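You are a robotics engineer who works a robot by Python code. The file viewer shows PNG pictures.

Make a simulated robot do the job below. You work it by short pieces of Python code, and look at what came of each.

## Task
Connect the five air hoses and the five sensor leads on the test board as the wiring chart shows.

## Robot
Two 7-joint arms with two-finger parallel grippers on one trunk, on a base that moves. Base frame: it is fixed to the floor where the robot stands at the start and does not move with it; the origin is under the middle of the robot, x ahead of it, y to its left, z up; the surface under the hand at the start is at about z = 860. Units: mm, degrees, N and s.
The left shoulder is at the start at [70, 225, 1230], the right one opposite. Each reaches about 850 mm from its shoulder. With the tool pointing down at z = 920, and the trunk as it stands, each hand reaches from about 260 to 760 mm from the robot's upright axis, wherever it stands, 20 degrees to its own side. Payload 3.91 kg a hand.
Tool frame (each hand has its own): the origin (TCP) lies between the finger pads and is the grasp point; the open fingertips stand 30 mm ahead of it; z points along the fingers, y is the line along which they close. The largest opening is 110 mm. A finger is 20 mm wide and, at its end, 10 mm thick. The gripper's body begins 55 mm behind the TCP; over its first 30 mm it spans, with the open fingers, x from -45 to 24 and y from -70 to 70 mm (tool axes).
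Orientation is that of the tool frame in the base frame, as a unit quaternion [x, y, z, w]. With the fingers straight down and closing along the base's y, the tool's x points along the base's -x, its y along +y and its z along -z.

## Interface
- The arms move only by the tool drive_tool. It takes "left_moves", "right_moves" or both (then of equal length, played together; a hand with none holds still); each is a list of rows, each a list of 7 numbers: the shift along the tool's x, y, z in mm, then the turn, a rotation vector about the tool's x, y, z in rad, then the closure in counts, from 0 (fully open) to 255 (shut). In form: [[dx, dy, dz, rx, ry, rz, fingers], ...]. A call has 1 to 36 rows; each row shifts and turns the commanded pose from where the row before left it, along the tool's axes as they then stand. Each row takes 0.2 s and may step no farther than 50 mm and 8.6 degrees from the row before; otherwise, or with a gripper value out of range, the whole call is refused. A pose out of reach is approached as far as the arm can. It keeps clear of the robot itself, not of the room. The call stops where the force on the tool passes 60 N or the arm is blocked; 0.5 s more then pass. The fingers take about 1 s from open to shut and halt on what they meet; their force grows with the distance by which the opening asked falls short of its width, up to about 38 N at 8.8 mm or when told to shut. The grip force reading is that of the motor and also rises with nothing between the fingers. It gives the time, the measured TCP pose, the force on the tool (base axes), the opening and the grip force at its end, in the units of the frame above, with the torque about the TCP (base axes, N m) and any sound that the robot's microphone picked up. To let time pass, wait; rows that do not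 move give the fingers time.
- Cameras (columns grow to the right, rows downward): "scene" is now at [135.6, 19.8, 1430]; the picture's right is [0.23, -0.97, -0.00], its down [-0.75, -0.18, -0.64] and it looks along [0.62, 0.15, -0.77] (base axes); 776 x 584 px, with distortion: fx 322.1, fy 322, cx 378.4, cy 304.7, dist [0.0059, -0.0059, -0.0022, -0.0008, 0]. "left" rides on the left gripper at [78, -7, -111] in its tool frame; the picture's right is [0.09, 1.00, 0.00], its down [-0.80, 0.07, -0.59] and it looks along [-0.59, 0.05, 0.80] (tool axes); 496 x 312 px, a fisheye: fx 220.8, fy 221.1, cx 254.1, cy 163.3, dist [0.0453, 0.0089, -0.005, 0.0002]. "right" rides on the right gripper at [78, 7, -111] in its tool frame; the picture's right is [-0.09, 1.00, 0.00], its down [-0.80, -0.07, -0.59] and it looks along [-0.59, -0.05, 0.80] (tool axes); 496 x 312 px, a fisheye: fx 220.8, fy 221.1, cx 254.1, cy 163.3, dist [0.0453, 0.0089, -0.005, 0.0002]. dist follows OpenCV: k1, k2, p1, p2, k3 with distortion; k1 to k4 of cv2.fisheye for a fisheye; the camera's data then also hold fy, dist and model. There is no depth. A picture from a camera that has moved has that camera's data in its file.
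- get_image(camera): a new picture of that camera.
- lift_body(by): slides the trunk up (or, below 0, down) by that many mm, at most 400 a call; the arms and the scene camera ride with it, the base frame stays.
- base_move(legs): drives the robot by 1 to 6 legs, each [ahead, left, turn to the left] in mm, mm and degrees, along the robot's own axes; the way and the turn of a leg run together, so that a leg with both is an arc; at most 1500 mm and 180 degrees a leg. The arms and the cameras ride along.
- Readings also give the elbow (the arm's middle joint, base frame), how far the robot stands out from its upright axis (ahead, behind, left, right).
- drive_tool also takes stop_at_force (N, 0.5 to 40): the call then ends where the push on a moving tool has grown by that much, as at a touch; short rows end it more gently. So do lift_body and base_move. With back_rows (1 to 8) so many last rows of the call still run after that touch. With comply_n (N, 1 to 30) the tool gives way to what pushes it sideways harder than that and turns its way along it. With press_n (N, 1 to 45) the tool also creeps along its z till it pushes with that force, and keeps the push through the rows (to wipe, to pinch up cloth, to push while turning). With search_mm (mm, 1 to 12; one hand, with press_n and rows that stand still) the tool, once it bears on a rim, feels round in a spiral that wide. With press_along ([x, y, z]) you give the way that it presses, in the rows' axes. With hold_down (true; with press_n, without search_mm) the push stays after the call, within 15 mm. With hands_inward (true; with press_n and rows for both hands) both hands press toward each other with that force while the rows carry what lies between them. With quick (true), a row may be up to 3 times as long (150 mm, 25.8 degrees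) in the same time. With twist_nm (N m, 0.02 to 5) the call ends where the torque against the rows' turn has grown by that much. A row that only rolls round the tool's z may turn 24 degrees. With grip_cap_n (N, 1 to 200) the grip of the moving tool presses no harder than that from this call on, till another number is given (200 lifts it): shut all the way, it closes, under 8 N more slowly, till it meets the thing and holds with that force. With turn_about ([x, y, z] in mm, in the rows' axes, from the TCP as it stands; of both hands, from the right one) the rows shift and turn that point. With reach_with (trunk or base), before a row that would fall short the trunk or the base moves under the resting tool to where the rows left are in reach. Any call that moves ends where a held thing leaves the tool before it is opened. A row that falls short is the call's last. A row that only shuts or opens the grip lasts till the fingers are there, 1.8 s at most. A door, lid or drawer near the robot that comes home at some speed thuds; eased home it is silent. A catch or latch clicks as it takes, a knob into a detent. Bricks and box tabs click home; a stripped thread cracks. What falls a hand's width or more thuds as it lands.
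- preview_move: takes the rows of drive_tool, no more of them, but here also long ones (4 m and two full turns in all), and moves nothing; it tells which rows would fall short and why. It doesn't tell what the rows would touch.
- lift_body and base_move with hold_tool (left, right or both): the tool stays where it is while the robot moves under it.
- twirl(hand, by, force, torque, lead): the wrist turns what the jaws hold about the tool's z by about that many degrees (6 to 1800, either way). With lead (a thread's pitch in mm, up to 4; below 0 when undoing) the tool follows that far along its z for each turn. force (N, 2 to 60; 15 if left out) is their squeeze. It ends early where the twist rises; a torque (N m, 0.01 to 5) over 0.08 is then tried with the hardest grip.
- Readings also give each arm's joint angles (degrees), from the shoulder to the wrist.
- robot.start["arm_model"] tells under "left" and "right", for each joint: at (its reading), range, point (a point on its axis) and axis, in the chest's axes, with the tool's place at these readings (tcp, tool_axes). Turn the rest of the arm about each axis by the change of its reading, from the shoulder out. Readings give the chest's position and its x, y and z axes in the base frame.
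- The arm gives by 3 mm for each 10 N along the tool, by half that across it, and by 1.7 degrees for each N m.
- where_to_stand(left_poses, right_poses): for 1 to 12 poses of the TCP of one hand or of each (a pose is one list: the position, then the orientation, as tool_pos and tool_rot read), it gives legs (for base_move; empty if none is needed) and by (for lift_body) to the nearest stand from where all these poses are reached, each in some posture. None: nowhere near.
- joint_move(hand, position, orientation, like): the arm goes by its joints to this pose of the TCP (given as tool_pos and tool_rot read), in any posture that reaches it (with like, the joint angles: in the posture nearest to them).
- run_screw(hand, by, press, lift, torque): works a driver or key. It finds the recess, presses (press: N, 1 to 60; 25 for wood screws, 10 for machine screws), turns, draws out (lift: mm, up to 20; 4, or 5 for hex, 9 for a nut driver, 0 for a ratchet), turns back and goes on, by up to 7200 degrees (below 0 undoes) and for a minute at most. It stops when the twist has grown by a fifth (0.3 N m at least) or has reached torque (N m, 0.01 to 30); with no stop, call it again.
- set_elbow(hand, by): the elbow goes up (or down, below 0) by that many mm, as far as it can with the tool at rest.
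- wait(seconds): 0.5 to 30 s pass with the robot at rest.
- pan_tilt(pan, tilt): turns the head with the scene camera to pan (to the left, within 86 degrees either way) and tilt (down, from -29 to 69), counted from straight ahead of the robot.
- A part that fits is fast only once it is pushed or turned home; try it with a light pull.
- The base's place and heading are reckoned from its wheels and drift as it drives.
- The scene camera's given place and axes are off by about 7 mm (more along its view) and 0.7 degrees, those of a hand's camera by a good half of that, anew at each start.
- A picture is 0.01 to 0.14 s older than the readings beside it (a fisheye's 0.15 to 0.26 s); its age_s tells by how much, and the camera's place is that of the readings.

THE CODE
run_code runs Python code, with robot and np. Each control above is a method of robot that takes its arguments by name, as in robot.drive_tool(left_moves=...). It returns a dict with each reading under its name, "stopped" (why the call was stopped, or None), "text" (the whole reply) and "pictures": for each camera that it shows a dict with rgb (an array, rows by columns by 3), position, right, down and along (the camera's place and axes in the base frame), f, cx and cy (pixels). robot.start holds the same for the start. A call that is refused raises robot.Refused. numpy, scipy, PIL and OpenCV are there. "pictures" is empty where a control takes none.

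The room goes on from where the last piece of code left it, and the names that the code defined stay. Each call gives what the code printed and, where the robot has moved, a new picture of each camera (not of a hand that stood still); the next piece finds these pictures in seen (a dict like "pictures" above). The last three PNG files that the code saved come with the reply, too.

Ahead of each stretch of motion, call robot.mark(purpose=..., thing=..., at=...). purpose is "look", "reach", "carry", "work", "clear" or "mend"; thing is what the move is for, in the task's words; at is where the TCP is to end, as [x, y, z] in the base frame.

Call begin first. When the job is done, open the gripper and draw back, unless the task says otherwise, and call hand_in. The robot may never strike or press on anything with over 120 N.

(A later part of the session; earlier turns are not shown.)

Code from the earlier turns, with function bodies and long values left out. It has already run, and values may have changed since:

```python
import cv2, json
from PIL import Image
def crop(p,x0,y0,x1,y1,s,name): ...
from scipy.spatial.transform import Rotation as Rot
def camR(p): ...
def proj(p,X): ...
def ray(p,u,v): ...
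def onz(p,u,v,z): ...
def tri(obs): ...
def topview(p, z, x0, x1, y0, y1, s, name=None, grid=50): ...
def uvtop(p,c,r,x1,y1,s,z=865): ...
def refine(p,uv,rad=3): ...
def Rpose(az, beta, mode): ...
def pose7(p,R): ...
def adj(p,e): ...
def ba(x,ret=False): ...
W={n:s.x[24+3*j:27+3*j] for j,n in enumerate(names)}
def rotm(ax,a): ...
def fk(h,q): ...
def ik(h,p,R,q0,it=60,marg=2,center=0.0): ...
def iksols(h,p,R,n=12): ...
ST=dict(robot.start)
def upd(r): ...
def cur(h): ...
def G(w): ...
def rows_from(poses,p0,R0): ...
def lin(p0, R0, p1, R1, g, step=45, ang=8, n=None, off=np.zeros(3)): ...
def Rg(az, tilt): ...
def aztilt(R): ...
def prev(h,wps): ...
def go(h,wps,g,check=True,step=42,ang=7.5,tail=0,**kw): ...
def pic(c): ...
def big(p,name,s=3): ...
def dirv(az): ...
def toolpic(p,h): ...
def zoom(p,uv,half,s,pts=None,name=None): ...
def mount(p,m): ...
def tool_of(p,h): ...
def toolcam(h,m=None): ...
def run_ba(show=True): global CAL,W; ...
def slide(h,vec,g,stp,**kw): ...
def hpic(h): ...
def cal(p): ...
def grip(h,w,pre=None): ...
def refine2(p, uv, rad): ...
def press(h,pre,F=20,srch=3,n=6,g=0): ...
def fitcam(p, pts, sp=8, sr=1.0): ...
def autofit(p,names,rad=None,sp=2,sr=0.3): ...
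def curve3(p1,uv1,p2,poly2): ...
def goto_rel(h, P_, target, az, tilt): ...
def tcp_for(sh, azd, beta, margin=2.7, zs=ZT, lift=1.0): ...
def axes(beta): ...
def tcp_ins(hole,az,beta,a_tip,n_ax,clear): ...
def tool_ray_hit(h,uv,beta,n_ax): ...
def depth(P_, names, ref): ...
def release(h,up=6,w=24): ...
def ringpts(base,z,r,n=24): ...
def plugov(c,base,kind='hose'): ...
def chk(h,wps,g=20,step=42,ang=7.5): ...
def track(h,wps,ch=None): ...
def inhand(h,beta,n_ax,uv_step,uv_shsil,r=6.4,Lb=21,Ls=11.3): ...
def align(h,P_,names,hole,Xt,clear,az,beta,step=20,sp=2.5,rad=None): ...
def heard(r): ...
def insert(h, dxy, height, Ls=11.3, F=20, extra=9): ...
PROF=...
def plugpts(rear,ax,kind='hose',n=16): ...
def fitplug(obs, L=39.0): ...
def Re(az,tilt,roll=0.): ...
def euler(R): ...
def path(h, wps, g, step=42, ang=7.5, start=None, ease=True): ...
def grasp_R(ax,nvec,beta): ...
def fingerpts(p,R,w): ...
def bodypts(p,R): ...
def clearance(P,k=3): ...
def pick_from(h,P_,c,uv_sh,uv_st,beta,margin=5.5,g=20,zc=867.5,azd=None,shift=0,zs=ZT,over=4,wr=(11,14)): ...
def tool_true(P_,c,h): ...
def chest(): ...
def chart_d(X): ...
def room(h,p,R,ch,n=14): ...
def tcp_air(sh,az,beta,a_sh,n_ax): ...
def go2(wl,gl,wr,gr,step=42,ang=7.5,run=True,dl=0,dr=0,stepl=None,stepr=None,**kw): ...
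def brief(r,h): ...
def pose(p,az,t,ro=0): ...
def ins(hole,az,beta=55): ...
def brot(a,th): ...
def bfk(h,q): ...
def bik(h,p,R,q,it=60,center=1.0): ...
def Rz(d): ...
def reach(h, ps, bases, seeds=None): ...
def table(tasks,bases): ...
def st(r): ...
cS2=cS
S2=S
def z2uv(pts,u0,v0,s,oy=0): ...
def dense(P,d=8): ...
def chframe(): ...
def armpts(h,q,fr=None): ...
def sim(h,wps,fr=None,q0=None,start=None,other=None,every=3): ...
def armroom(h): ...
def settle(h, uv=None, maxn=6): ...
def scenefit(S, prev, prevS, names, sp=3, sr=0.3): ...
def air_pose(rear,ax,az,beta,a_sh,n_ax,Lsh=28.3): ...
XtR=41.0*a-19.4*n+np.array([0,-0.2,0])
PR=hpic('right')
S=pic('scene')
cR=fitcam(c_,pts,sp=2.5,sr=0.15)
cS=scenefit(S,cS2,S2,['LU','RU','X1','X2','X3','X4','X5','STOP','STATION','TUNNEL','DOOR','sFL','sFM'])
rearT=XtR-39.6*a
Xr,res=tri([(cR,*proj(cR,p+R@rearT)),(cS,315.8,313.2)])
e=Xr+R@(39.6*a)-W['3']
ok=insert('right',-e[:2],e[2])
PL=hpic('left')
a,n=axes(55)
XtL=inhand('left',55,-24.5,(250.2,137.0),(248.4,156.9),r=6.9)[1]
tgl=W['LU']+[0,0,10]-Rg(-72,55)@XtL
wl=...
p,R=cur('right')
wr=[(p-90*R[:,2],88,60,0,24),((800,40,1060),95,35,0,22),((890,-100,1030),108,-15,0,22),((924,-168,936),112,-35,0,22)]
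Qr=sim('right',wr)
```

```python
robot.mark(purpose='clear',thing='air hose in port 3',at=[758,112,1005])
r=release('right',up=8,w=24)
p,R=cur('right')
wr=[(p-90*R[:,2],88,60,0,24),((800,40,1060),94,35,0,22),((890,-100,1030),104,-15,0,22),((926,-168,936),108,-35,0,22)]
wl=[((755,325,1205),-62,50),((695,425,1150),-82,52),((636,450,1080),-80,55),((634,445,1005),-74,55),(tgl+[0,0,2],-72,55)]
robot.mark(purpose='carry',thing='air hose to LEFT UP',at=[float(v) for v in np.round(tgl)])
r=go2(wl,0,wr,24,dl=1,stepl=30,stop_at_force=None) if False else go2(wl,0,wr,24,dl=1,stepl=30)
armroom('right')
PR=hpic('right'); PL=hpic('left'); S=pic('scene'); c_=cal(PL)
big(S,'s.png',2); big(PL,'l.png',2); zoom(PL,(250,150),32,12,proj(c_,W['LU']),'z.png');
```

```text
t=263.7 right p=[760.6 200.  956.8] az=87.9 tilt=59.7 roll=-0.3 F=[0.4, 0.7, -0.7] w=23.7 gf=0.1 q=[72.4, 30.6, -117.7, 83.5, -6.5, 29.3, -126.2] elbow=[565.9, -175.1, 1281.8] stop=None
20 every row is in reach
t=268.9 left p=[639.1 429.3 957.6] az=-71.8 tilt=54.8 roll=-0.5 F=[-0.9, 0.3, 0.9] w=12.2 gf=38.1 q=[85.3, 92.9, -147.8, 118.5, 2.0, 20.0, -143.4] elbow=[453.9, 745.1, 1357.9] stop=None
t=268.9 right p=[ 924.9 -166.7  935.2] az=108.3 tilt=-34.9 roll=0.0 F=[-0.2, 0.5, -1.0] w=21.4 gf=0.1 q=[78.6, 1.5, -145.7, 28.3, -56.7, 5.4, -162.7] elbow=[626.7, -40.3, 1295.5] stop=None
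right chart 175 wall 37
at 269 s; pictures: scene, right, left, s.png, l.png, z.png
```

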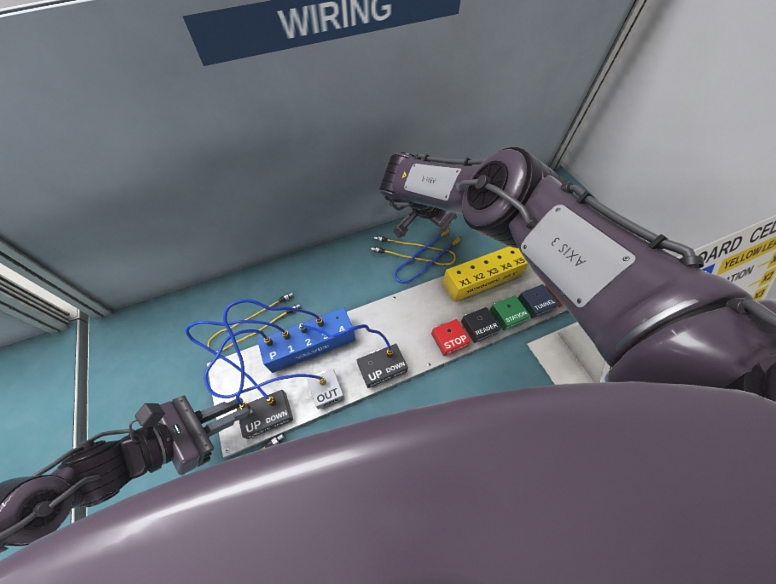

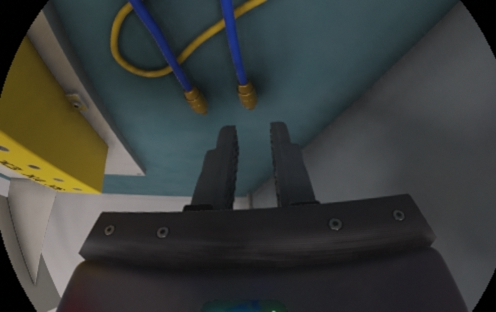

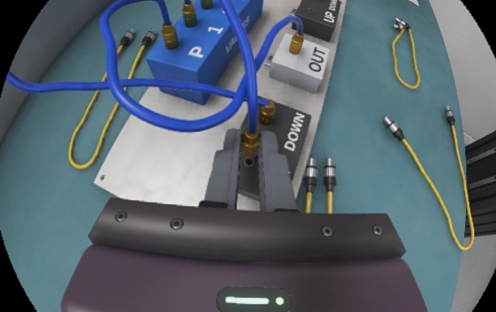

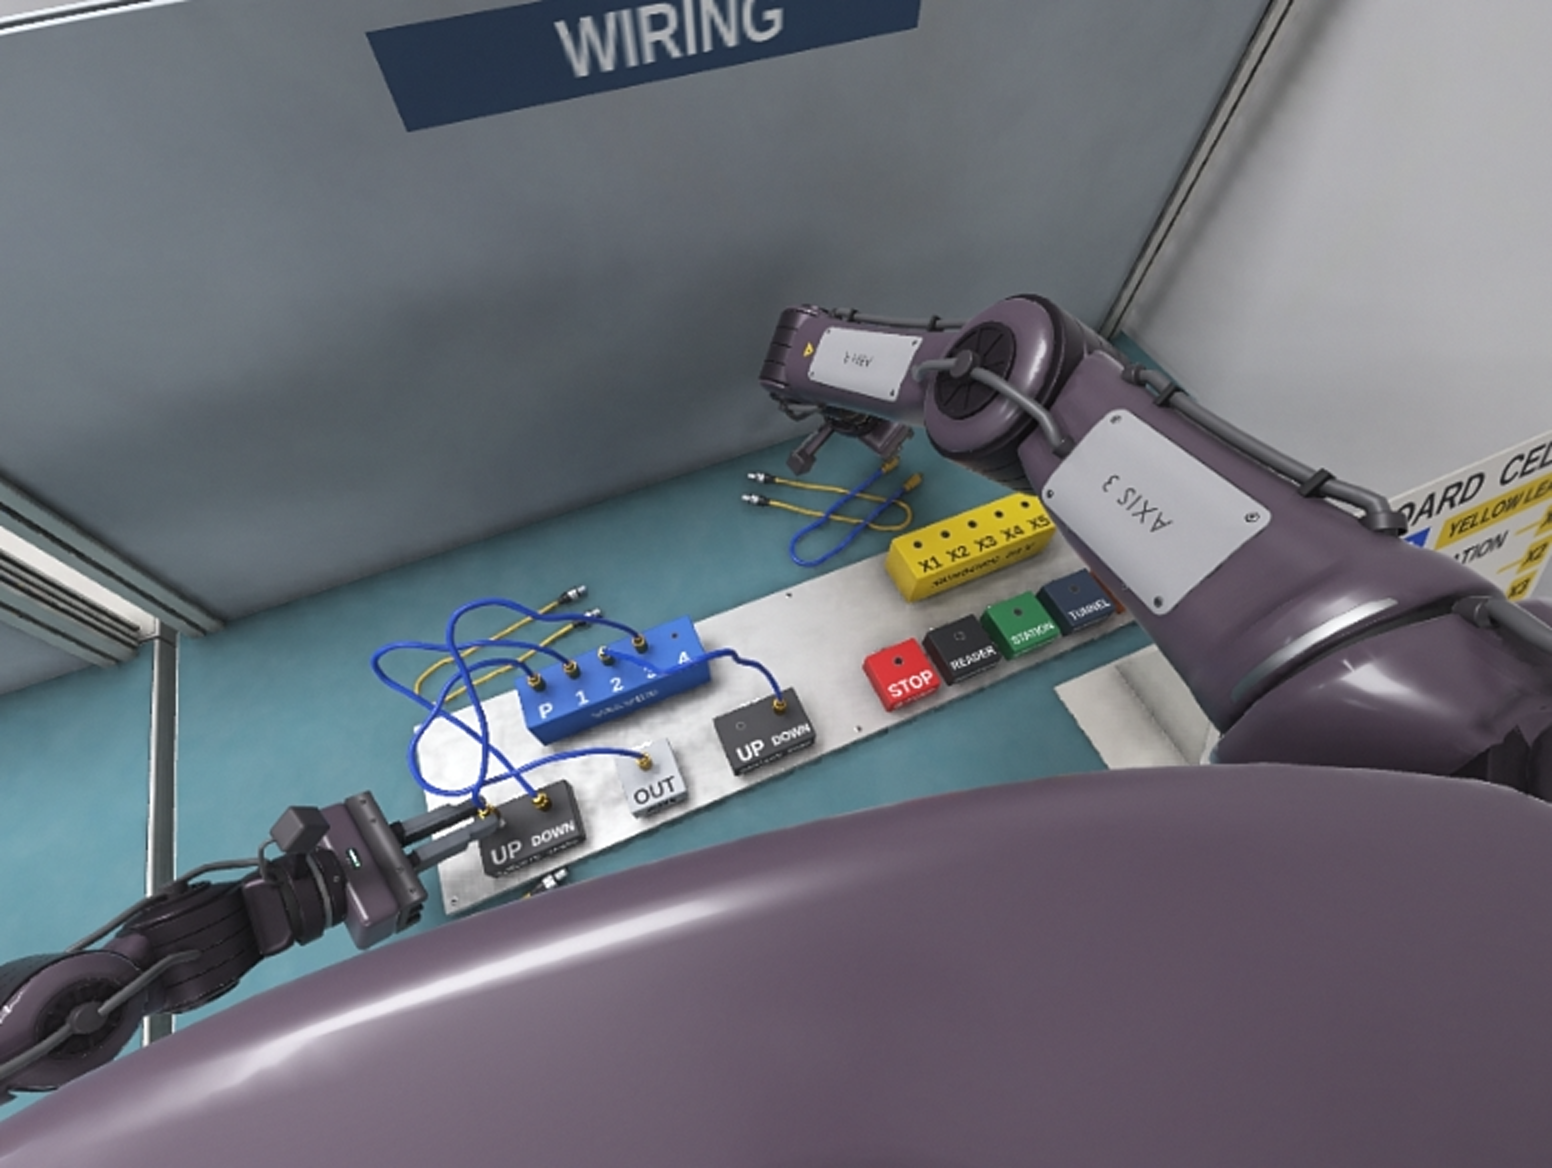

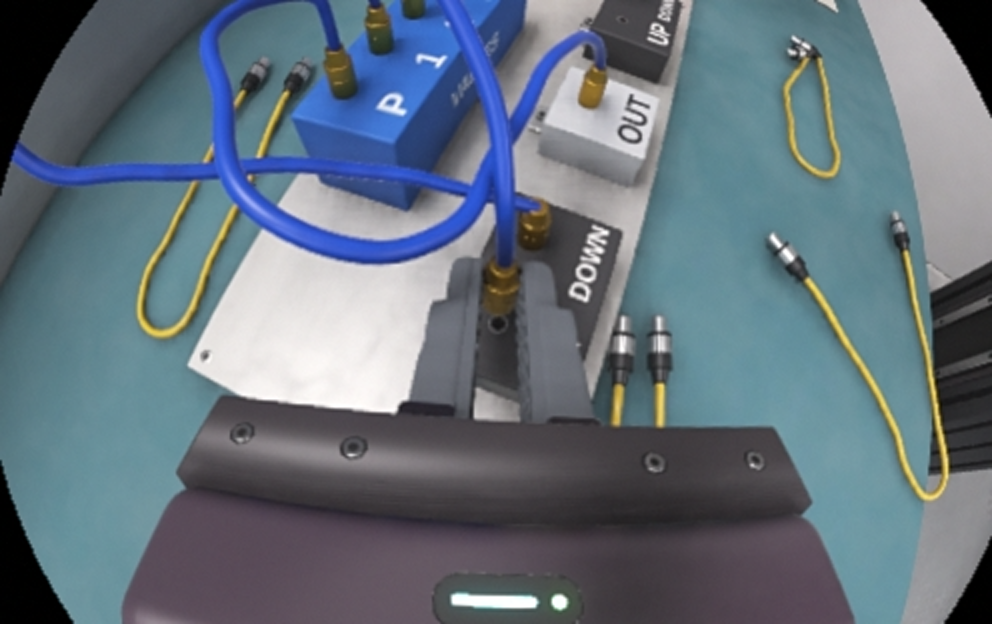

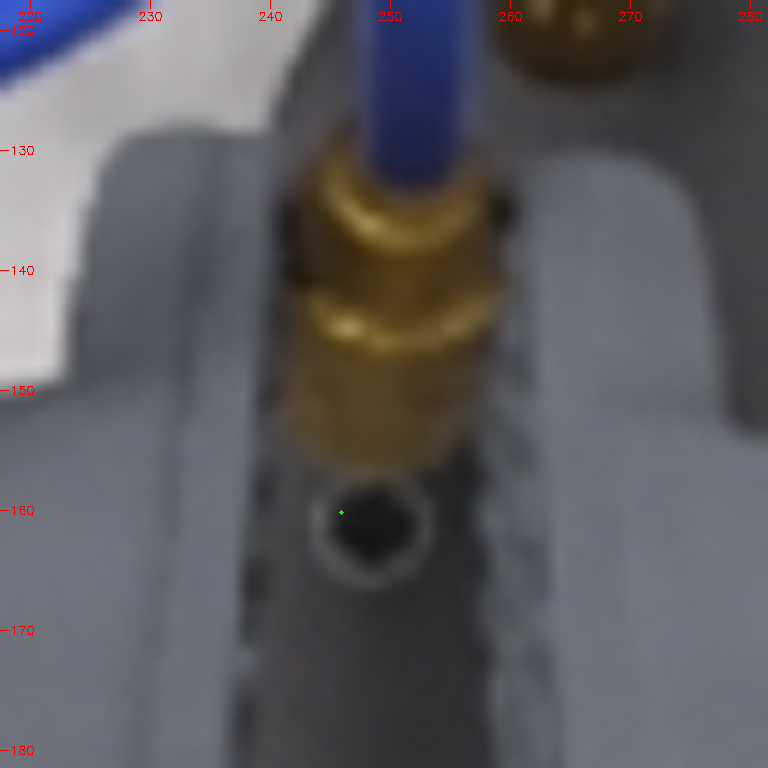

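```python
pts=[(W['LU'],248.5,161.3)]+[(W[k],*refine2(PL,proj(c_,W[k])+[1.5,0.5],3)) for k in('RU','sBL')]
cL=fitcam(c_,pts,sp=2.5,sr=0.2); p,R=tool_true(PL,cL,'left'); e=p+R@XtL-W['LU']; print('tip-hole',e,p-cur('left')[0])
cS=scenefit(S,cS2,S2,['RU','4','X1','X2','X3','X4','STOP','STATION','TUNNEL','sFL','sFM','sBM'])
rearT=XtL-39.6*a
zoom(S,(245,408),20,20,proj(cS,np.array([p+R@rearT,p+R@XtL,W['LU'],W['LD']+[0,0,26]])),'z.png'); print(proj(cS,p+R@rearT))
PLy,cLy=PL,cL
```

```text
cam fix [ 2.23 -0.11  0.57  0.04 -0.13 -0.17] res [0.1, 0.1, 0.3]
tip-hole [ 2.02730849 -2.43969957 11.3739477 ] [1.39260372 0.66491322 1.24873583]
  cam fix [ 1.46  0.39  0.77 -0.05  0.15  0.05] res [0.2, 0.1, 0.1, 0.0, 0.1, 0.1, 0.1, 0.0, 0.2, 0.1, 0.5, 2.7]
  cam fix [-0.33  0.11 -0.05  0.   -0.04 -0.  ] res [0.3, 0.1, 0.1, 0.0, 0.2, 0.1, 0.1, 0.0, 0.2, 0.0, 0.4, 0.2]
[241.15828119 404.2759954 ]
at 269 s; pictures: z.png
```

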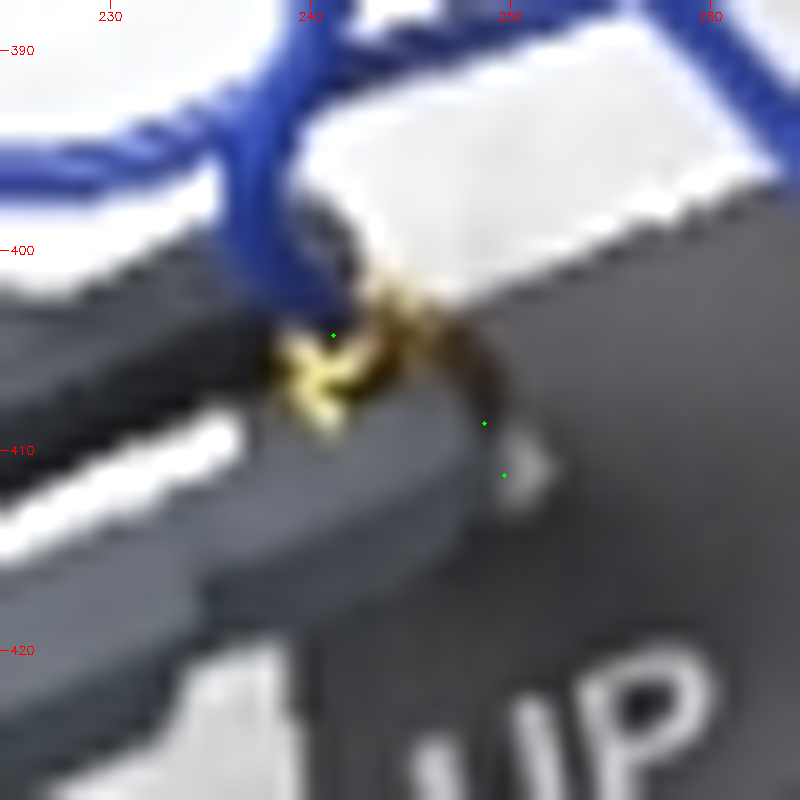

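```python
robot.mark(purpose='work',thing='air hose into LEFT UP',at=[637,432,933])
ok=insert('left',[-2.1,2.7],11.6); print(ok)
```

```text
t=271.3 left p=[636.7 433.2 945.3] az=-72.1 tilt=55.2 roll=-0.2 F=[0.8, 0.2, -0.5] w=12.2 gf=38.2 q=[81.6, 90.1, -147.5, 116.2, 6.7, 21.1, -142.6] elbow=[465.2, 740.4, 1355.8] stop=stopped in row 9 (left hand): the force on the tool changed by as much as was asked; the commanded pose now lies on the row's line, as far along as the tool got
   > stopped in row 9 (left hand): the force on the tool changed by as much as was asked; the commanded pose now lies on the row's line, as far along as the tool got
tip depth 0.7
on the rim
False
at 271 s; pictures: scene, left
```

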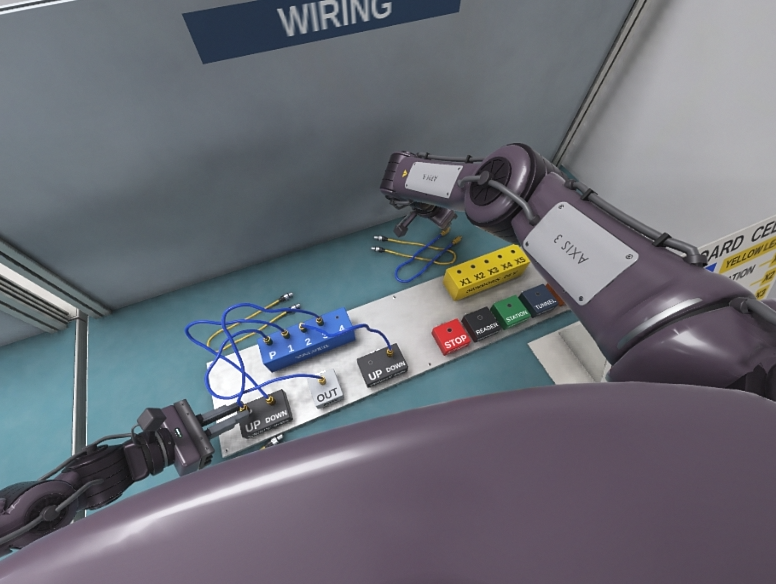

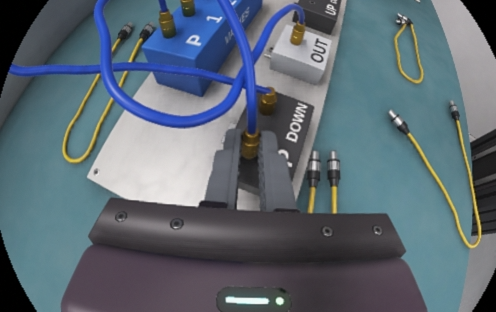

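```python
PL=hpic('left'); S=pic('scene')
def carry(P_,cprev,Pprev):
    c0=cal(Pprev); e=np.r_[cprev['position']-c0['position'],np.degrees(Rot.from_matrix(camR(cprev).T@camR(c0)).as_rotvec())]; return adj(cal(P_),e)
# extra marks from the last well-fitted picture
def mark_from(P_,c,X,rad): 
    uv=refine2(P_,proj(c,X),rad); return onz(c,*uv,X[2])
c_=carry(PL,cLy,PLy)
ims=[zoom(PL,(250,150),24,16,proj(c_,W['LU'])),zoom(PLy,(250,150),24,16,proj(cLy,W['LU']))]
Image.fromarray(np.hstack(ims)).save('z.png')
# track small patches from the last picture
def trackpts(Pa,ca,Pb,cb,Xs,half=7):
    out=[]; A=cv2.cvtColor(Pa['rgb'],cv2.COLOR_RGB2GRAY); B=cv2.cvtColor(Pb['rgb'],cv2.COLOR_RGB2GRAY)
    ua=np.array([proj(ca,X) for X in Xs],np.float32); ub=np.array([proj(cb,X) for X in Xs],np.float32)
    u,st_,er=cv2.calcOpticalFlowPyrLK(A,B,ua,ub.copy(),winSize=(2*half+1,2*half+1),maxLevel=0,flags=cv2.OPTFLOW_USE_INITIAL_FLOW,criteria=(3,40,0.005))
    return [(X,*q) for X,q,s_ in zip(Xs,u,st_) if s_]
Xs=[onz(cLy,*uv,z) for uv,z in[((102.5,177.5),874),((287,146),902.8),((298,119),902.8),((316,60),902.8),((195,52),932.8),((216,30),932.8),((329,165),868.5),((311,165),868.5),((388,123),868.5)]]
pts=trackpts(PLy,cLy,PL,c_,Xs); cL=fitcam(c_,pts,sp=2.5,sr=0.3); p,R=tool_true(PL,cL,'left'); e=p+R@XtL-W['LU']; print('tip-hole',e,'along h',e@dirv(-72),'left',e@dirv(18))
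cS=scenefit(S,cS2,S2,['RU','4','X1','X2','X3','X4','STOP','STATION','TUNNEL','sFL','sFM','sBM'])
zoom(S,(245,408),20,20,proj(cS,np.array([p+R@rearT,p+R@XtL,W['LU']])),'s.png');
```

```text
cam fix [ 0.01 -1.35  0.78  0.06 -0.08  0.01] res [0.2, 0.1, 0.1, 0.2, 0.1, 0.2, 0.0, 0.2, 0.1]
tip-hole [ 0.14215116  0.26736774 -1.7009876 ] along h -0.21035470538175166 left 0.21781496057455638
  cam fix [ 2.06  0.84  0.94 -0.05  0.2  -0.01] res [0.3, 0.0, 0.1, 0.0, 0.1, 0.0, 0.2, 0.1, 0.2, 0.1, 0.4, 1.6]
  cam fix [ 0.29  0.14  0.14 -0.    0.02 -0.01] res [0.3, 0.0, 0.1, 0.0, 0.0, 0.0, 0.2, 0.1, 0.2, 0.1, 0.4, 0.3]
at 271 s; pictures: z.png, s.png
```

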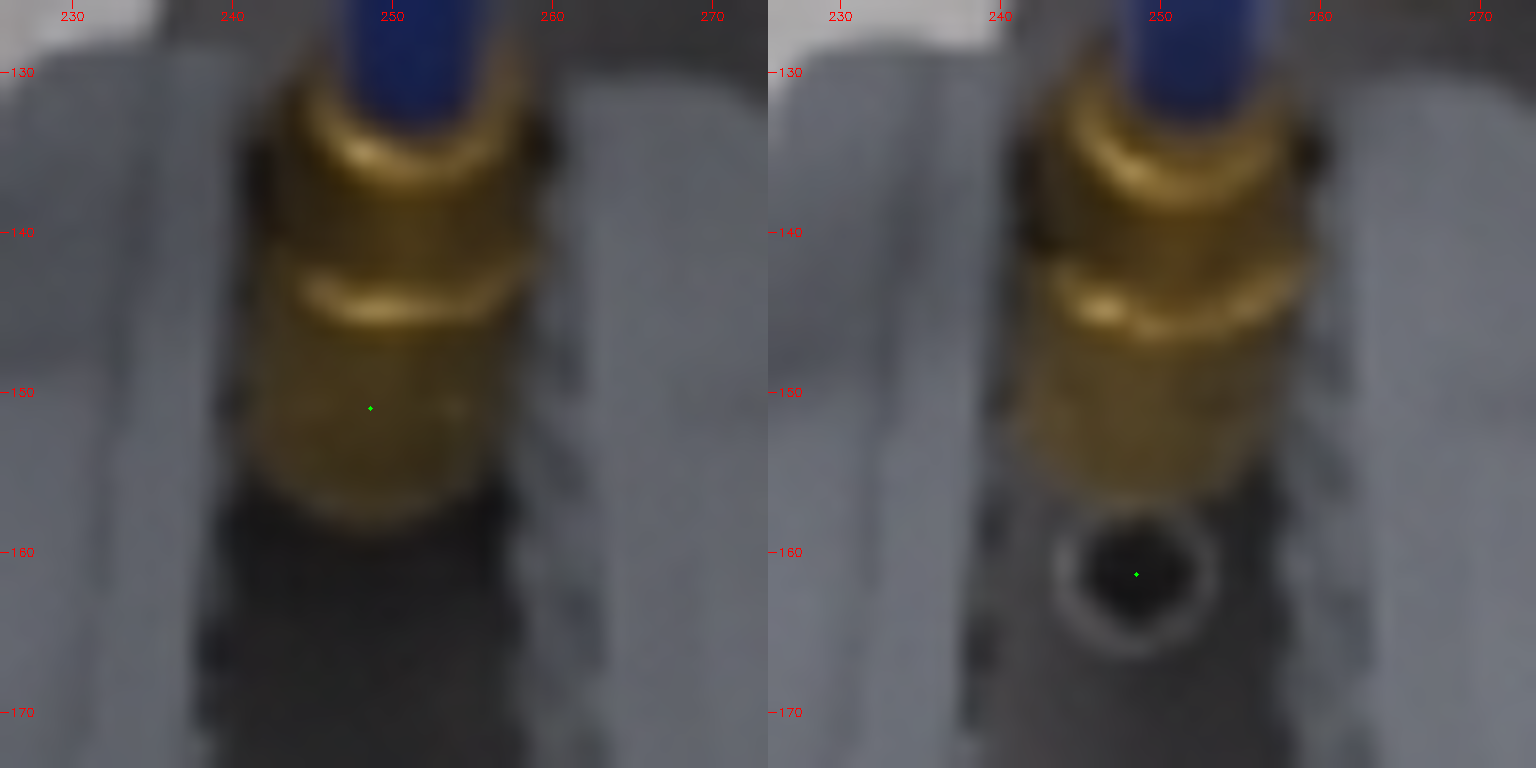

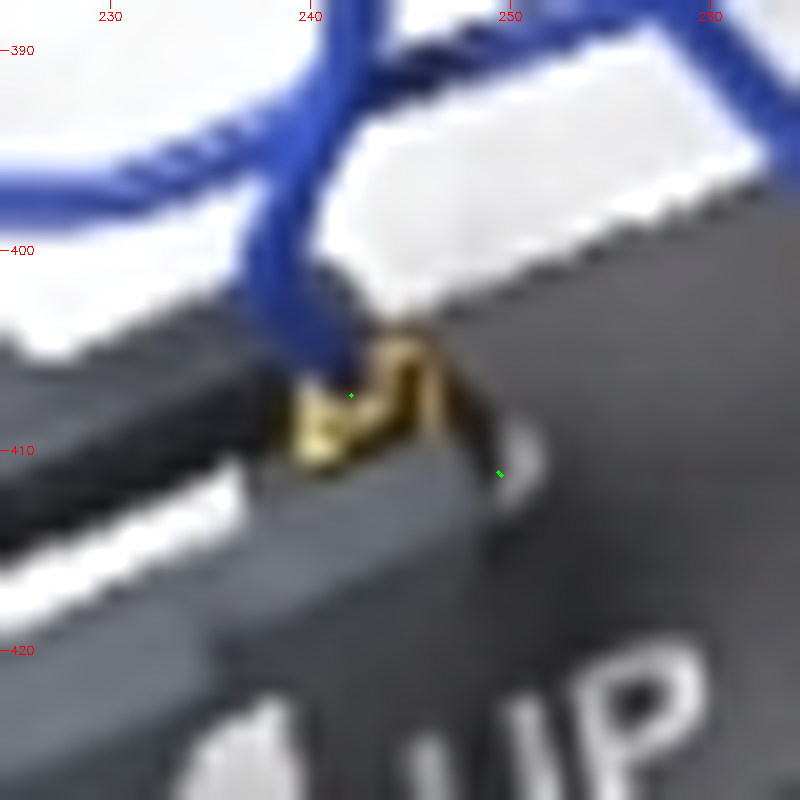

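```python
obs=[(cL,0,250.9,130.0),(cL,7.6,250.1,136.1),(cL,28.5,248.4,150.8),(cS,0,241.6,406.5),(cS,7.6,242.9,407.8),(cS,28.5,246.3,410.0)]
rear,ax=fitplug(obs); tip=rear+39.6*ax; e=tip-W['LU']; print('tip-hole',e,'along h',e@dirv(-72),'left',e@dirv(18),'lean along h',np.degrees(ax@dirv(-72)),'left',np.degrees(ax@dirv(18)))
PROF['hose']=[(0,4.8),(7.6,5.2),(7.6,6.9),(28.5,6.9),(28.5,2.9),(39.6,2.9)]
Image.fromarray(np.hstack([zoom(PL,(250,145),24,16,proj(cL,plugpts(rear,ax))),zoom(S,(245,408),16,24,proj(cS,plugpts(rear,ax)))])).save('z.png')
```

```text
free length 30.3 rear [645.9 408.9 942.9] az 106.5 pitch -83.7 res [-0.1  0.1 -0.   0.  -0.1 -0.4  0.3  0.2  0.1 -0.  -0.4  0.7  0. ]
tip-hole [-0.7021884   3.98610609  0.76554346] along h -4.0080003219493605 left 0.5639536744075149 lean along h -6.291657889840497 left 0.16444417071973064
at 271 s; pictures: z.png
```

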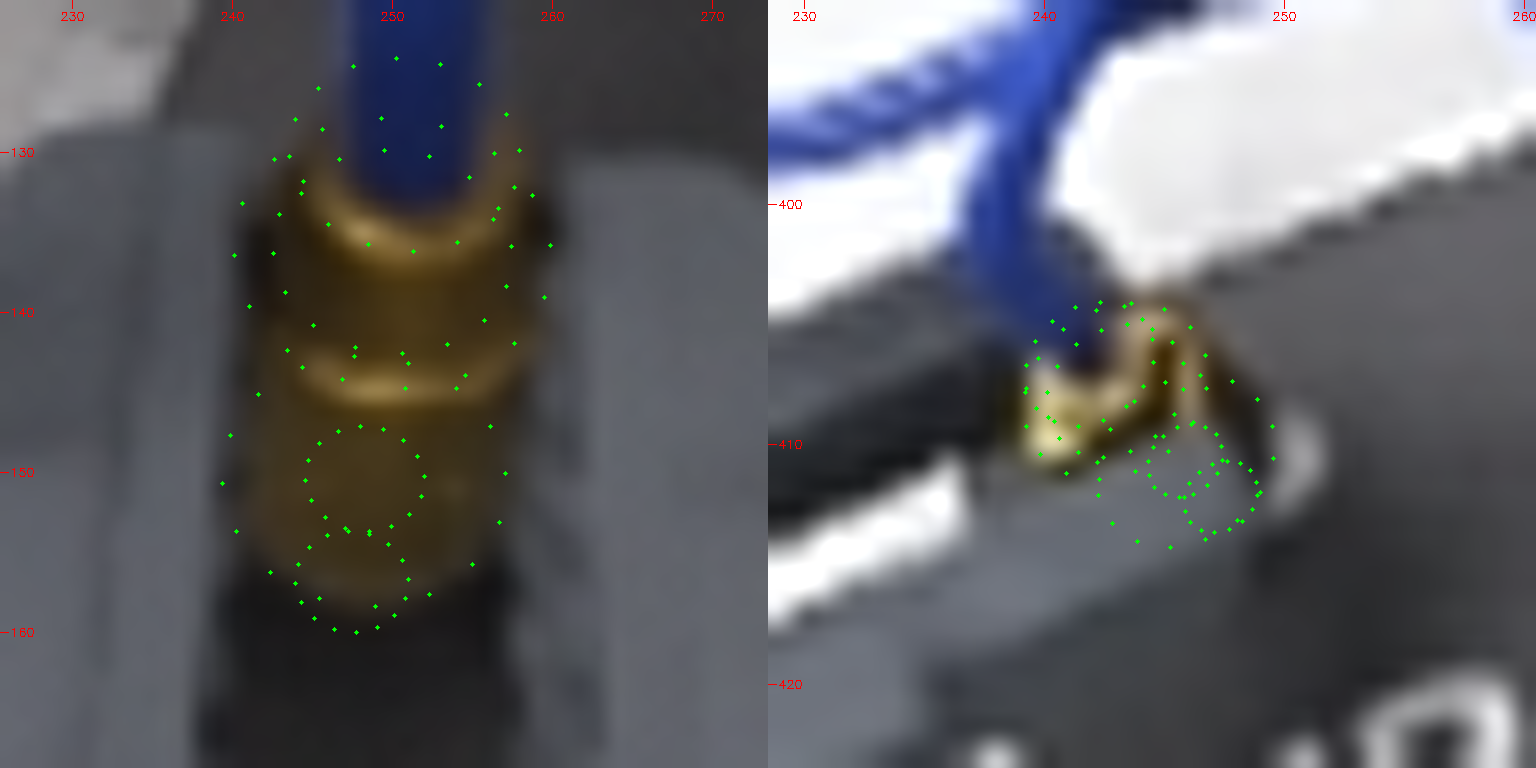

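```python
tip=W['LU']-3.3*dirv(-72)+0.3*dirv(18); XtL=R.T@(tip-p); off=cur('left')[0]-p
tg=W['LU']+[0,0,5]-Rg(-72,60)@XtL; print(tg+off-cur('left')[0])
robot.mark(purpose='mend',thing='air hose into LEFT UP',at=[float(v) for v in np.round(tg)])
PLr,cLr=PL,cL
r=go('left',[(tg+off,-72,60)],0,step=10,ang=3,tail=1)
PL=hpic('left'); S=pic('scene'); c_=carry(PL,cLr,PLr)
pts=trackpts(PLy,cLy,PL,c_,Xs); cL=fitcam(c_,pts,sp=2.5,sr=0.3); p,R=tool_true(PL,cL,'left'); e=p+R@XtL-W['LU']; print('tip-hole',e,'along h',e@dirv(-72),'left',e@dirv(18))
cS=scenefit(S,cS2,S2,['RU','4','X1','X2','X3','X4','STOP','STATION','TUNNEL','sFL','sFM','sBM'])
tp=p+R@XtL; dn=np.array([0,0,-1.])
Image.fromarray(np.hstack([zoom(PL,(250,145),24,16,proj(cL,np.vstack([plugpts(tp-39.6*dn,dn),W['LU']]))),zoom(S,(245,408),16,24,proj(cS,plugpts(tp-39.6*dn,dn)))])).save('z.png')
```

```text
[-0.39684348  0.06660326  3.05812985]
t=272.6 left p=[636.4 433.7 948.1] az=-71.9 tilt=59.6 roll=-0.3 F=[-0.3, -0.1, -0.4] w=12.2 gf=38.2 q=[78.7, 88.6, -147.9, 114.2, 13.0, 25.8, -141.4] elbow=[472.4, 741.2, 1351.4] stop=None
  cam fix [-0.78  1.13  0.49  0.03  0.04 -0.12] res [0.0, 0.1, 0.1, 0.2, 0.1, 0.2, 0.2, 0.2, 0.0]
tip-hole [-1.29513697  0.66993641  5.03436662] along h -1.0373667261809798 left -1.0247267218226512
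  cam fix [ 2.03  1.92  0.33 -0.14  0.18 -0.03] res [0.2, 0.1, 0.1, 0.0, 0.0, 0.0, 0.2, 0.1, 0.3, 0.0, 0.4, 1.6]
  cam fix [ 0.25  0.21  0.07 -0.01  0.02 -0.01] res [0.2, 0.1, 0.1, 0.0, 0.0, 0.0, 0.2, 0.0, 0.2, 0.1, 0.4, 0.3]
at 273 s; pictures: scene, left, z.png
```

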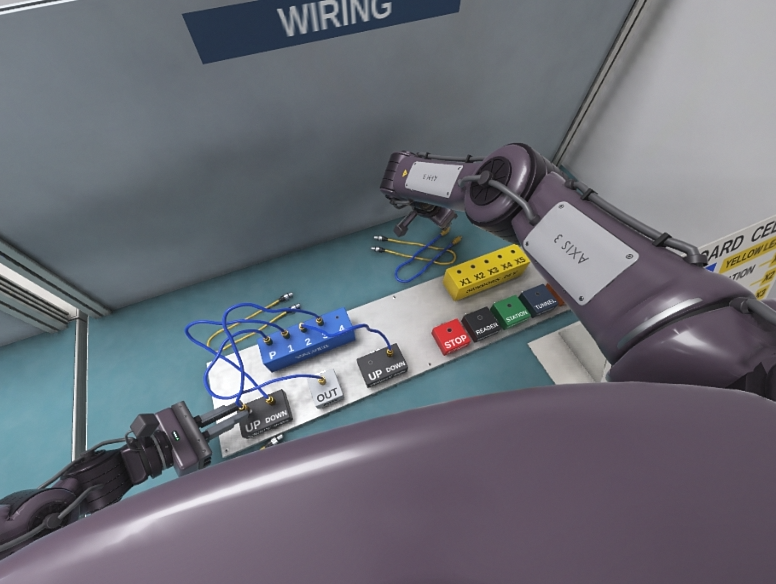

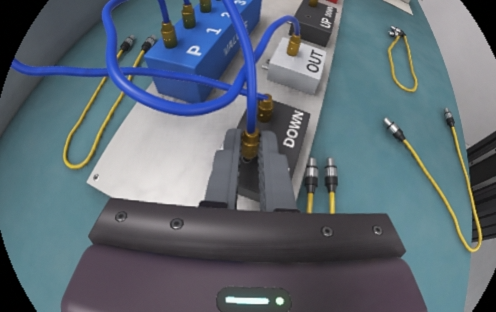

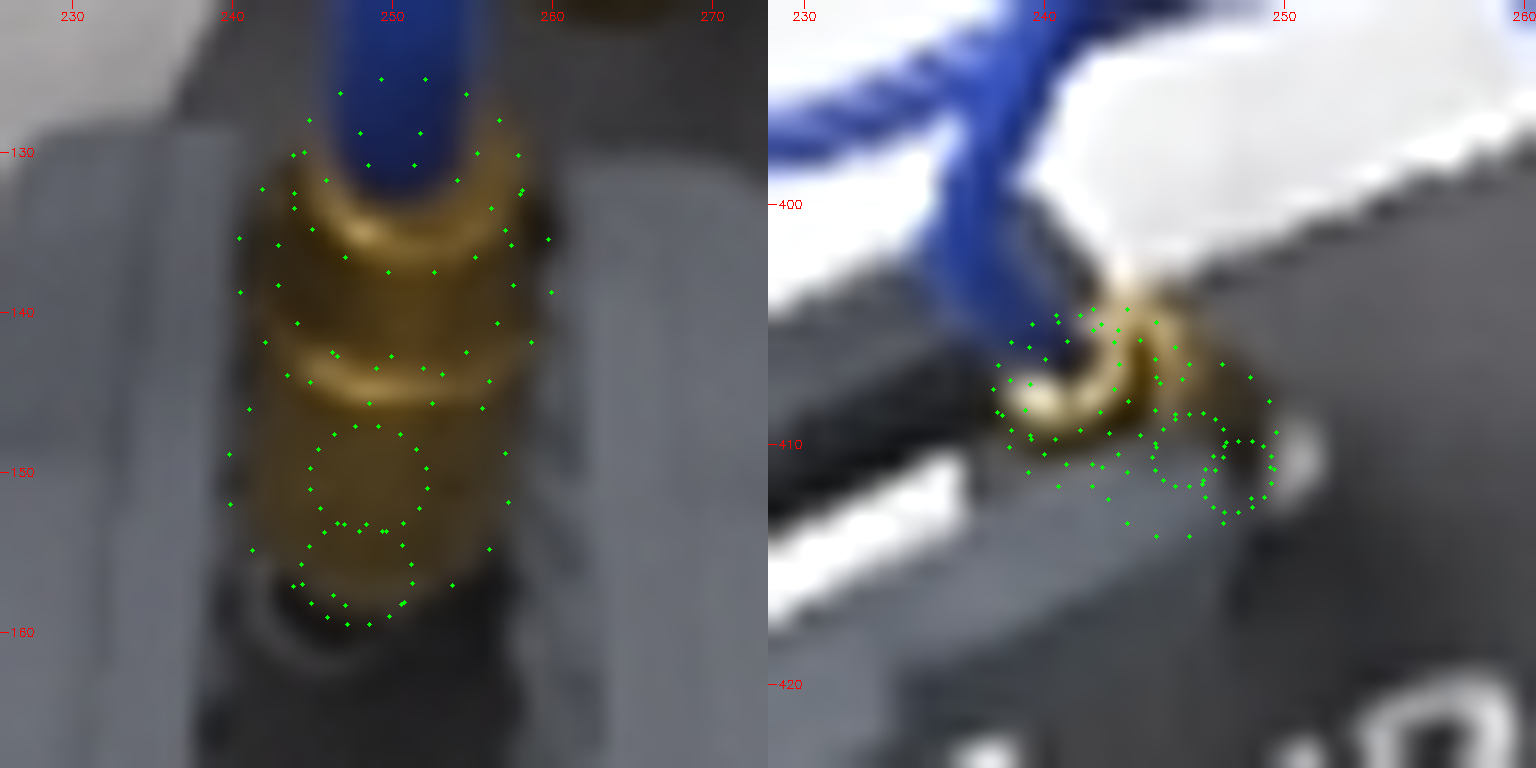

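```python
robot.mark(purpose='work',thing='air hose into LEFT UP',at=[637,433,930])
d=1.2*dirv(18)+0.5*dirv(-72)
ok=insert('left',d[:2],5.0); print(ok)
PL=hpic('left'); zoom(PL,(250,145),24,16,None,'z.png');
```

```text
t=275.4 left p=[637.2 432.6 935.7] az=-71.9 tilt=59.4 roll=-0.4 F=[-1.6, -0.8, -2.5] w=12.2 gf=37.8 q=[72.5, 85.1, -144.0, 111.9, 16.8, 25.4, -139.8] elbow=[488.6, 737.0, 1344.2] stop=stopped in row 10 (left hand): the force on the tool changed by as much as was asked; the commanded pose now lies on the row's line, as far along as the tool got
   > stopped in row 10 (left hand): the force on the tool changed by as much as was asked; the commanded pose now lies on the row's line, as far along as the tool got
tip depth 7.4
t=277.6 left p=[637.2 433.5 930.8] az=-71.7 tilt=60.5 roll=-0.5 F=[-2.3, 2.1, -0.3] w=12.2 gf=38.3 q=[61.3, 85.5, -132.8, 111.2, 16.8, 26.5, -140.1] elbow=[488.6, 738.3, 1335.1] stop=stopped in row 8 (left hand): the force on the tool changed by as much as was asked; the commanded pose now lies on the row's line, as far along as the tool got
   > heard: snap
   > stopped in row 8 (left hand): the force on the tool changed by as much as was asked; the commanded pose now lies on the row's line, as far along as the tool got
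tip depth 12.3
True
at 278 s; pictures: scene, left, z.png
```

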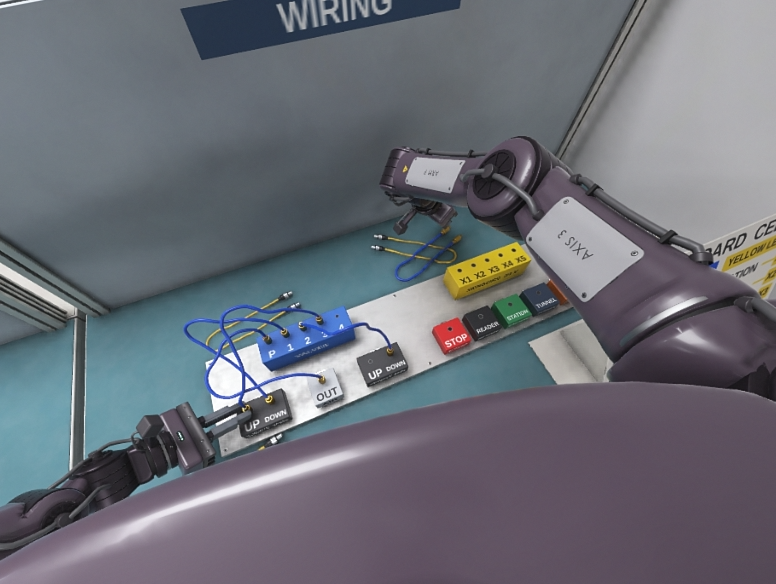

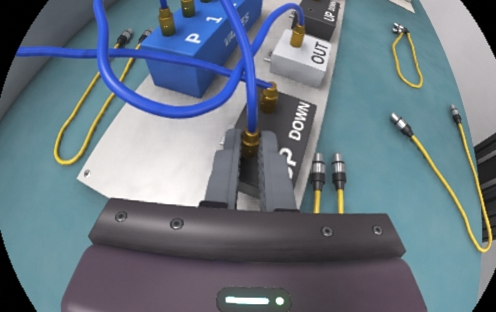

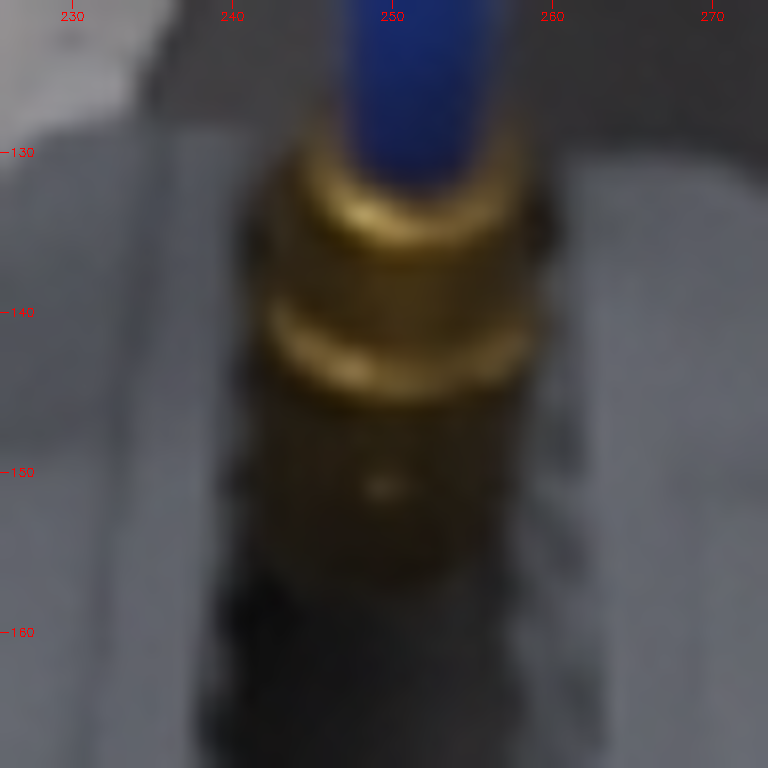

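```python
PR=hpic('right'); c_=cal(PR); print(ST['chest position'],cur('right')[0])
def bright(P_,g=2.0):
    q=dict(P_); q['rgb']=np.clip(255*(P_['rgb']/255.)**(1/g),0,255).astype(np.uint8); return q
Pb=bright(PR,1.6)
zoom(Pb,(246,97),24,16,None,'z.png'); zoom(Pb,(100,140),(100,70),6,proj(c_,np.array([W[k] for k in('X2','X3','X4','X5')])),'r.png')
cS=scenefit(S,cS2,S2,['RU','4','X1','X2','X3','X4','STOP','STATION','TUNNEL','sFL','sFM','sBM'])
zoom(S,(450,238),20,20,None,'s.png');
```

```text
[310.9, 238.6, 1365.7] [ 925.8 -166.7  938.4]
  cam fix [ 2.03  1.92  0.33 -0.14  0.18 -0.03] res [0.2, 0.1, 0.1, 0.0, 0.0, 0.0, 0.2, 0.1, 0.3, 0.0, 0.4, 1.6]
  cam fix [ 0.25  0.21  0.07 -0.01  0.02 -0.01] res [0.2, 0.1, 0.1, 0.0, 0.0, 0.0, 0.2, 0.0, 0.2, 0.1, 0.4, 0.3]
at 278 s; pictures: z.png, r.png, s.png
```

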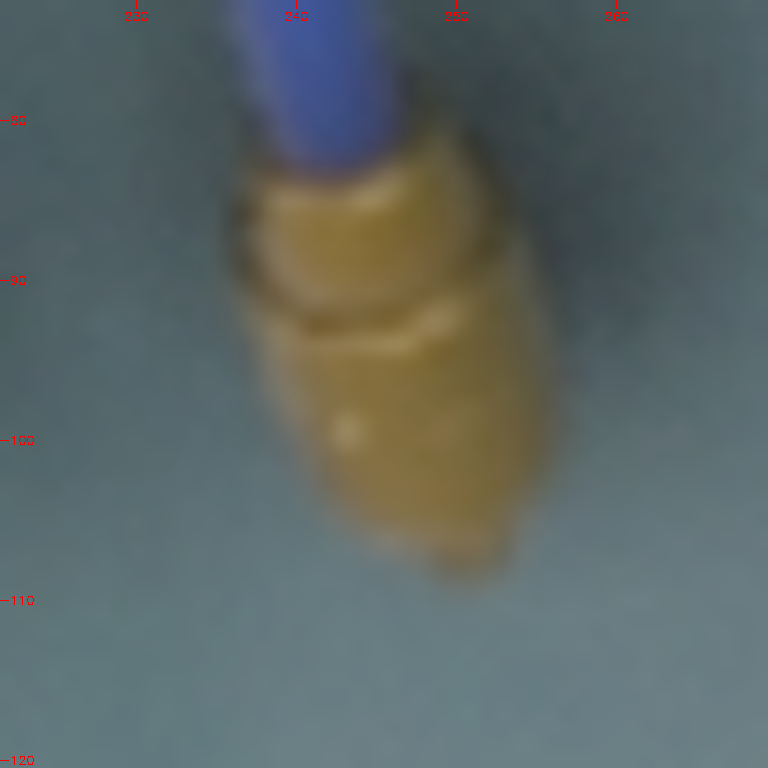

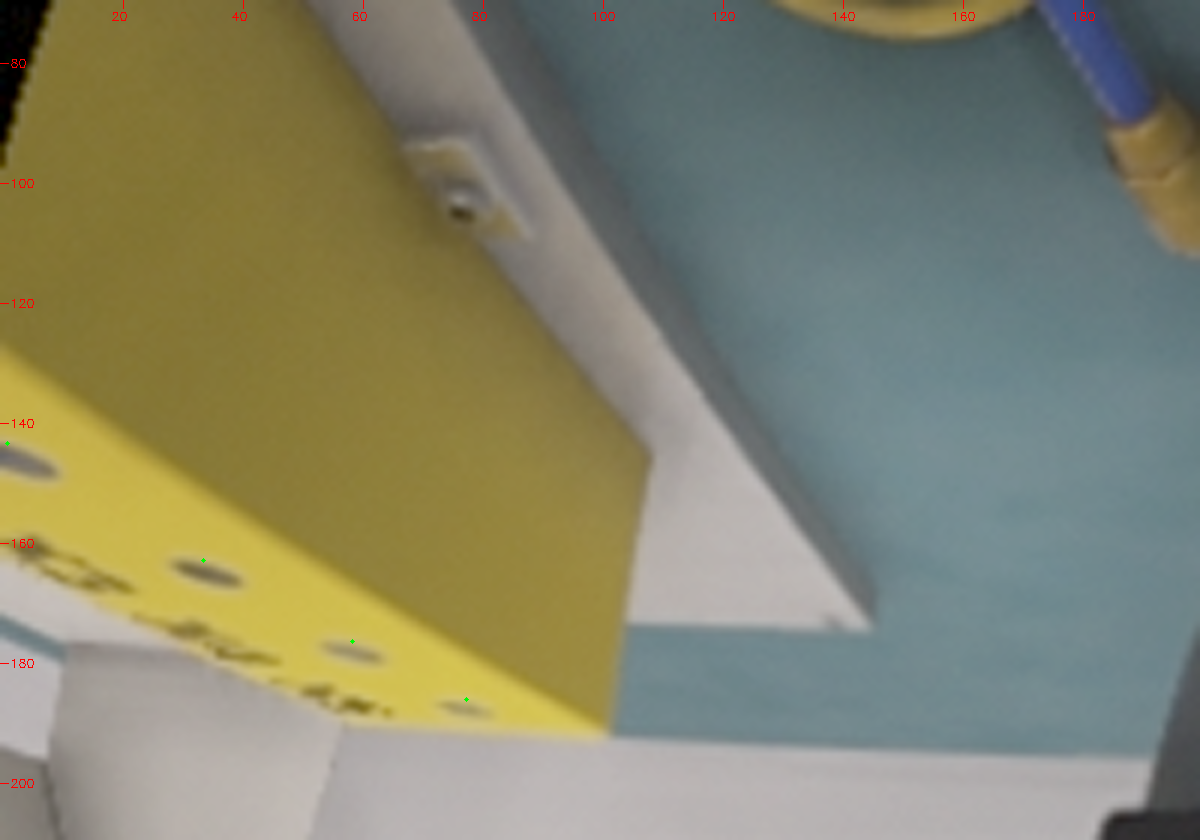

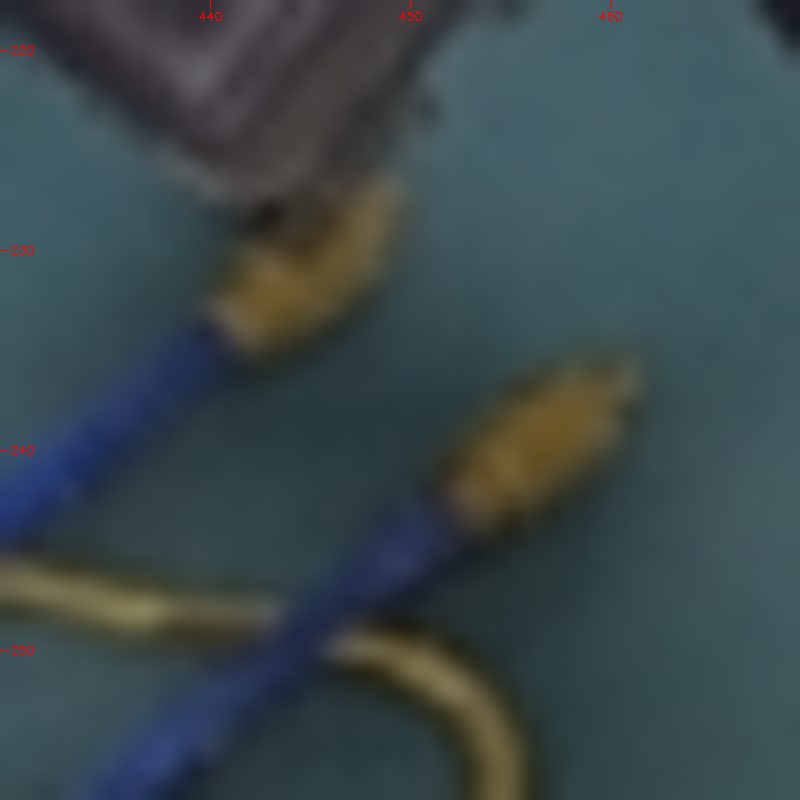

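```python
rearS=onz(cS,440.9,233.8,868); print(rearS)
cR=fitcam(c_,[(W['X3'],33.8,165.0),(W['X4'],58.2,178.2),(W['X5'],77,187.5),(rearS,242.5,80.3)],sp=3,sr=0.15)
print(tool_true(PR,cR,'right')[0]-cur('right')[0],onz(cR,248.4,100.3,868),onz(cR,244.3,87,868),onz(cR,242.5,80.3,868))
p,R=cur('left')
wl=[(p-90*R[:,2],-72,60,0,26),((570,440,1000),-50,58,0,30),((545,280,990),-25,58,0,32),((535,110,985),-20,60,0,32)]
Ql=sim('left',wl,every=2); chk('left',wl)
```

```text
[ 929.55474704 -178.48619341  868.        ]
  cam fix [ 2.47  3.41  0.27  0.03 -0.3  -0.1 ] res [0.1, 0.2, 0.1, 0.3]
[4.33971141 4.51222503 0.78066421] [ 939.76045369 -203.65993717  868.        ] [ 932.42908969 -186.03713425  868.        ] [ 929.3667976  -178.14257238  868.        ]
1 [626. 488. 958.] [  47.   97. -116.  113.   10.   35. -143.] err 0.0 elb [ 443.  748. 1370.] chart 636 wall 351 hoses 84 other nan
3 [591. 485. 992.] [  36.  107. -112.  125.   18.   29. -143.] err 0.0 elb [ 418.  745. 1413.] chart 636 wall 394 hoses 104 other nan
5 [ 569.  438. 1000.] [  23.  100. -115.  135.   39.   11. -145.] err 0.0 elb [ 443.  747. 1392.] chart 616 wall 428 hoses 86 other nan
7 [555. 367. 996.] [   8.   76. -112.  138.   65.   -9. -159.] err 0.0 elb [ 467.  730. 1270.] chart 543 wall 440 hoses 67 other nan
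9 [546. 288. 990.] [   5.   50. -111.  132.   82.  -20. -170.] err 13.6 elb [ 461.  661. 1154.] chart 461 wall 445 hoses 64 other nan
10 [542. 248. 989.] [   4.   42. -108.  127.   82.  -22. -170.] err 25.6 elb [ 455.  630. 1126.] chart 425 wall 446 hoses 73 other nan
11 [539. 208. 987.] [   3.   34. -106.  121.   82.  -23. -170.] err 34.9 elb [ 448.  595. 1102.] chart 386 wall 447 hoses 88 other nan
12 [537. 168. 986.] [   2.   25. -104.  115.   82.  -24. -170.] err 41.1 elb [ 439.  557. 1083.] chart 346 wall 449 hoses 91 other nan
13 [535. 128. 985.] [   2.   17. -102.  107.   82.  -25. -170.] err 44.1 elb [ 432.  515. 1070.] chart 304 wall 450 hoses 76 other nan
14 [535. 110. 985.] [   2.   13. -102.  104.   82.  -26. -170.] err 44.4 elb [ 430.  496. 1066.] chart 285 wall 450 hoses 74 other nan
15 1 left hand would fall short: row 10, 11, 12, 13, 14, 15 (row 10: joint 5, 7 at its end (1 is at the shoulder); short by 18.0 mm and 2.0 degrees; another posture of the arm reaches the last pose; with reach_with the robot looks for a place from which the rows are in reach)
at 278 s; pictures: scene
```

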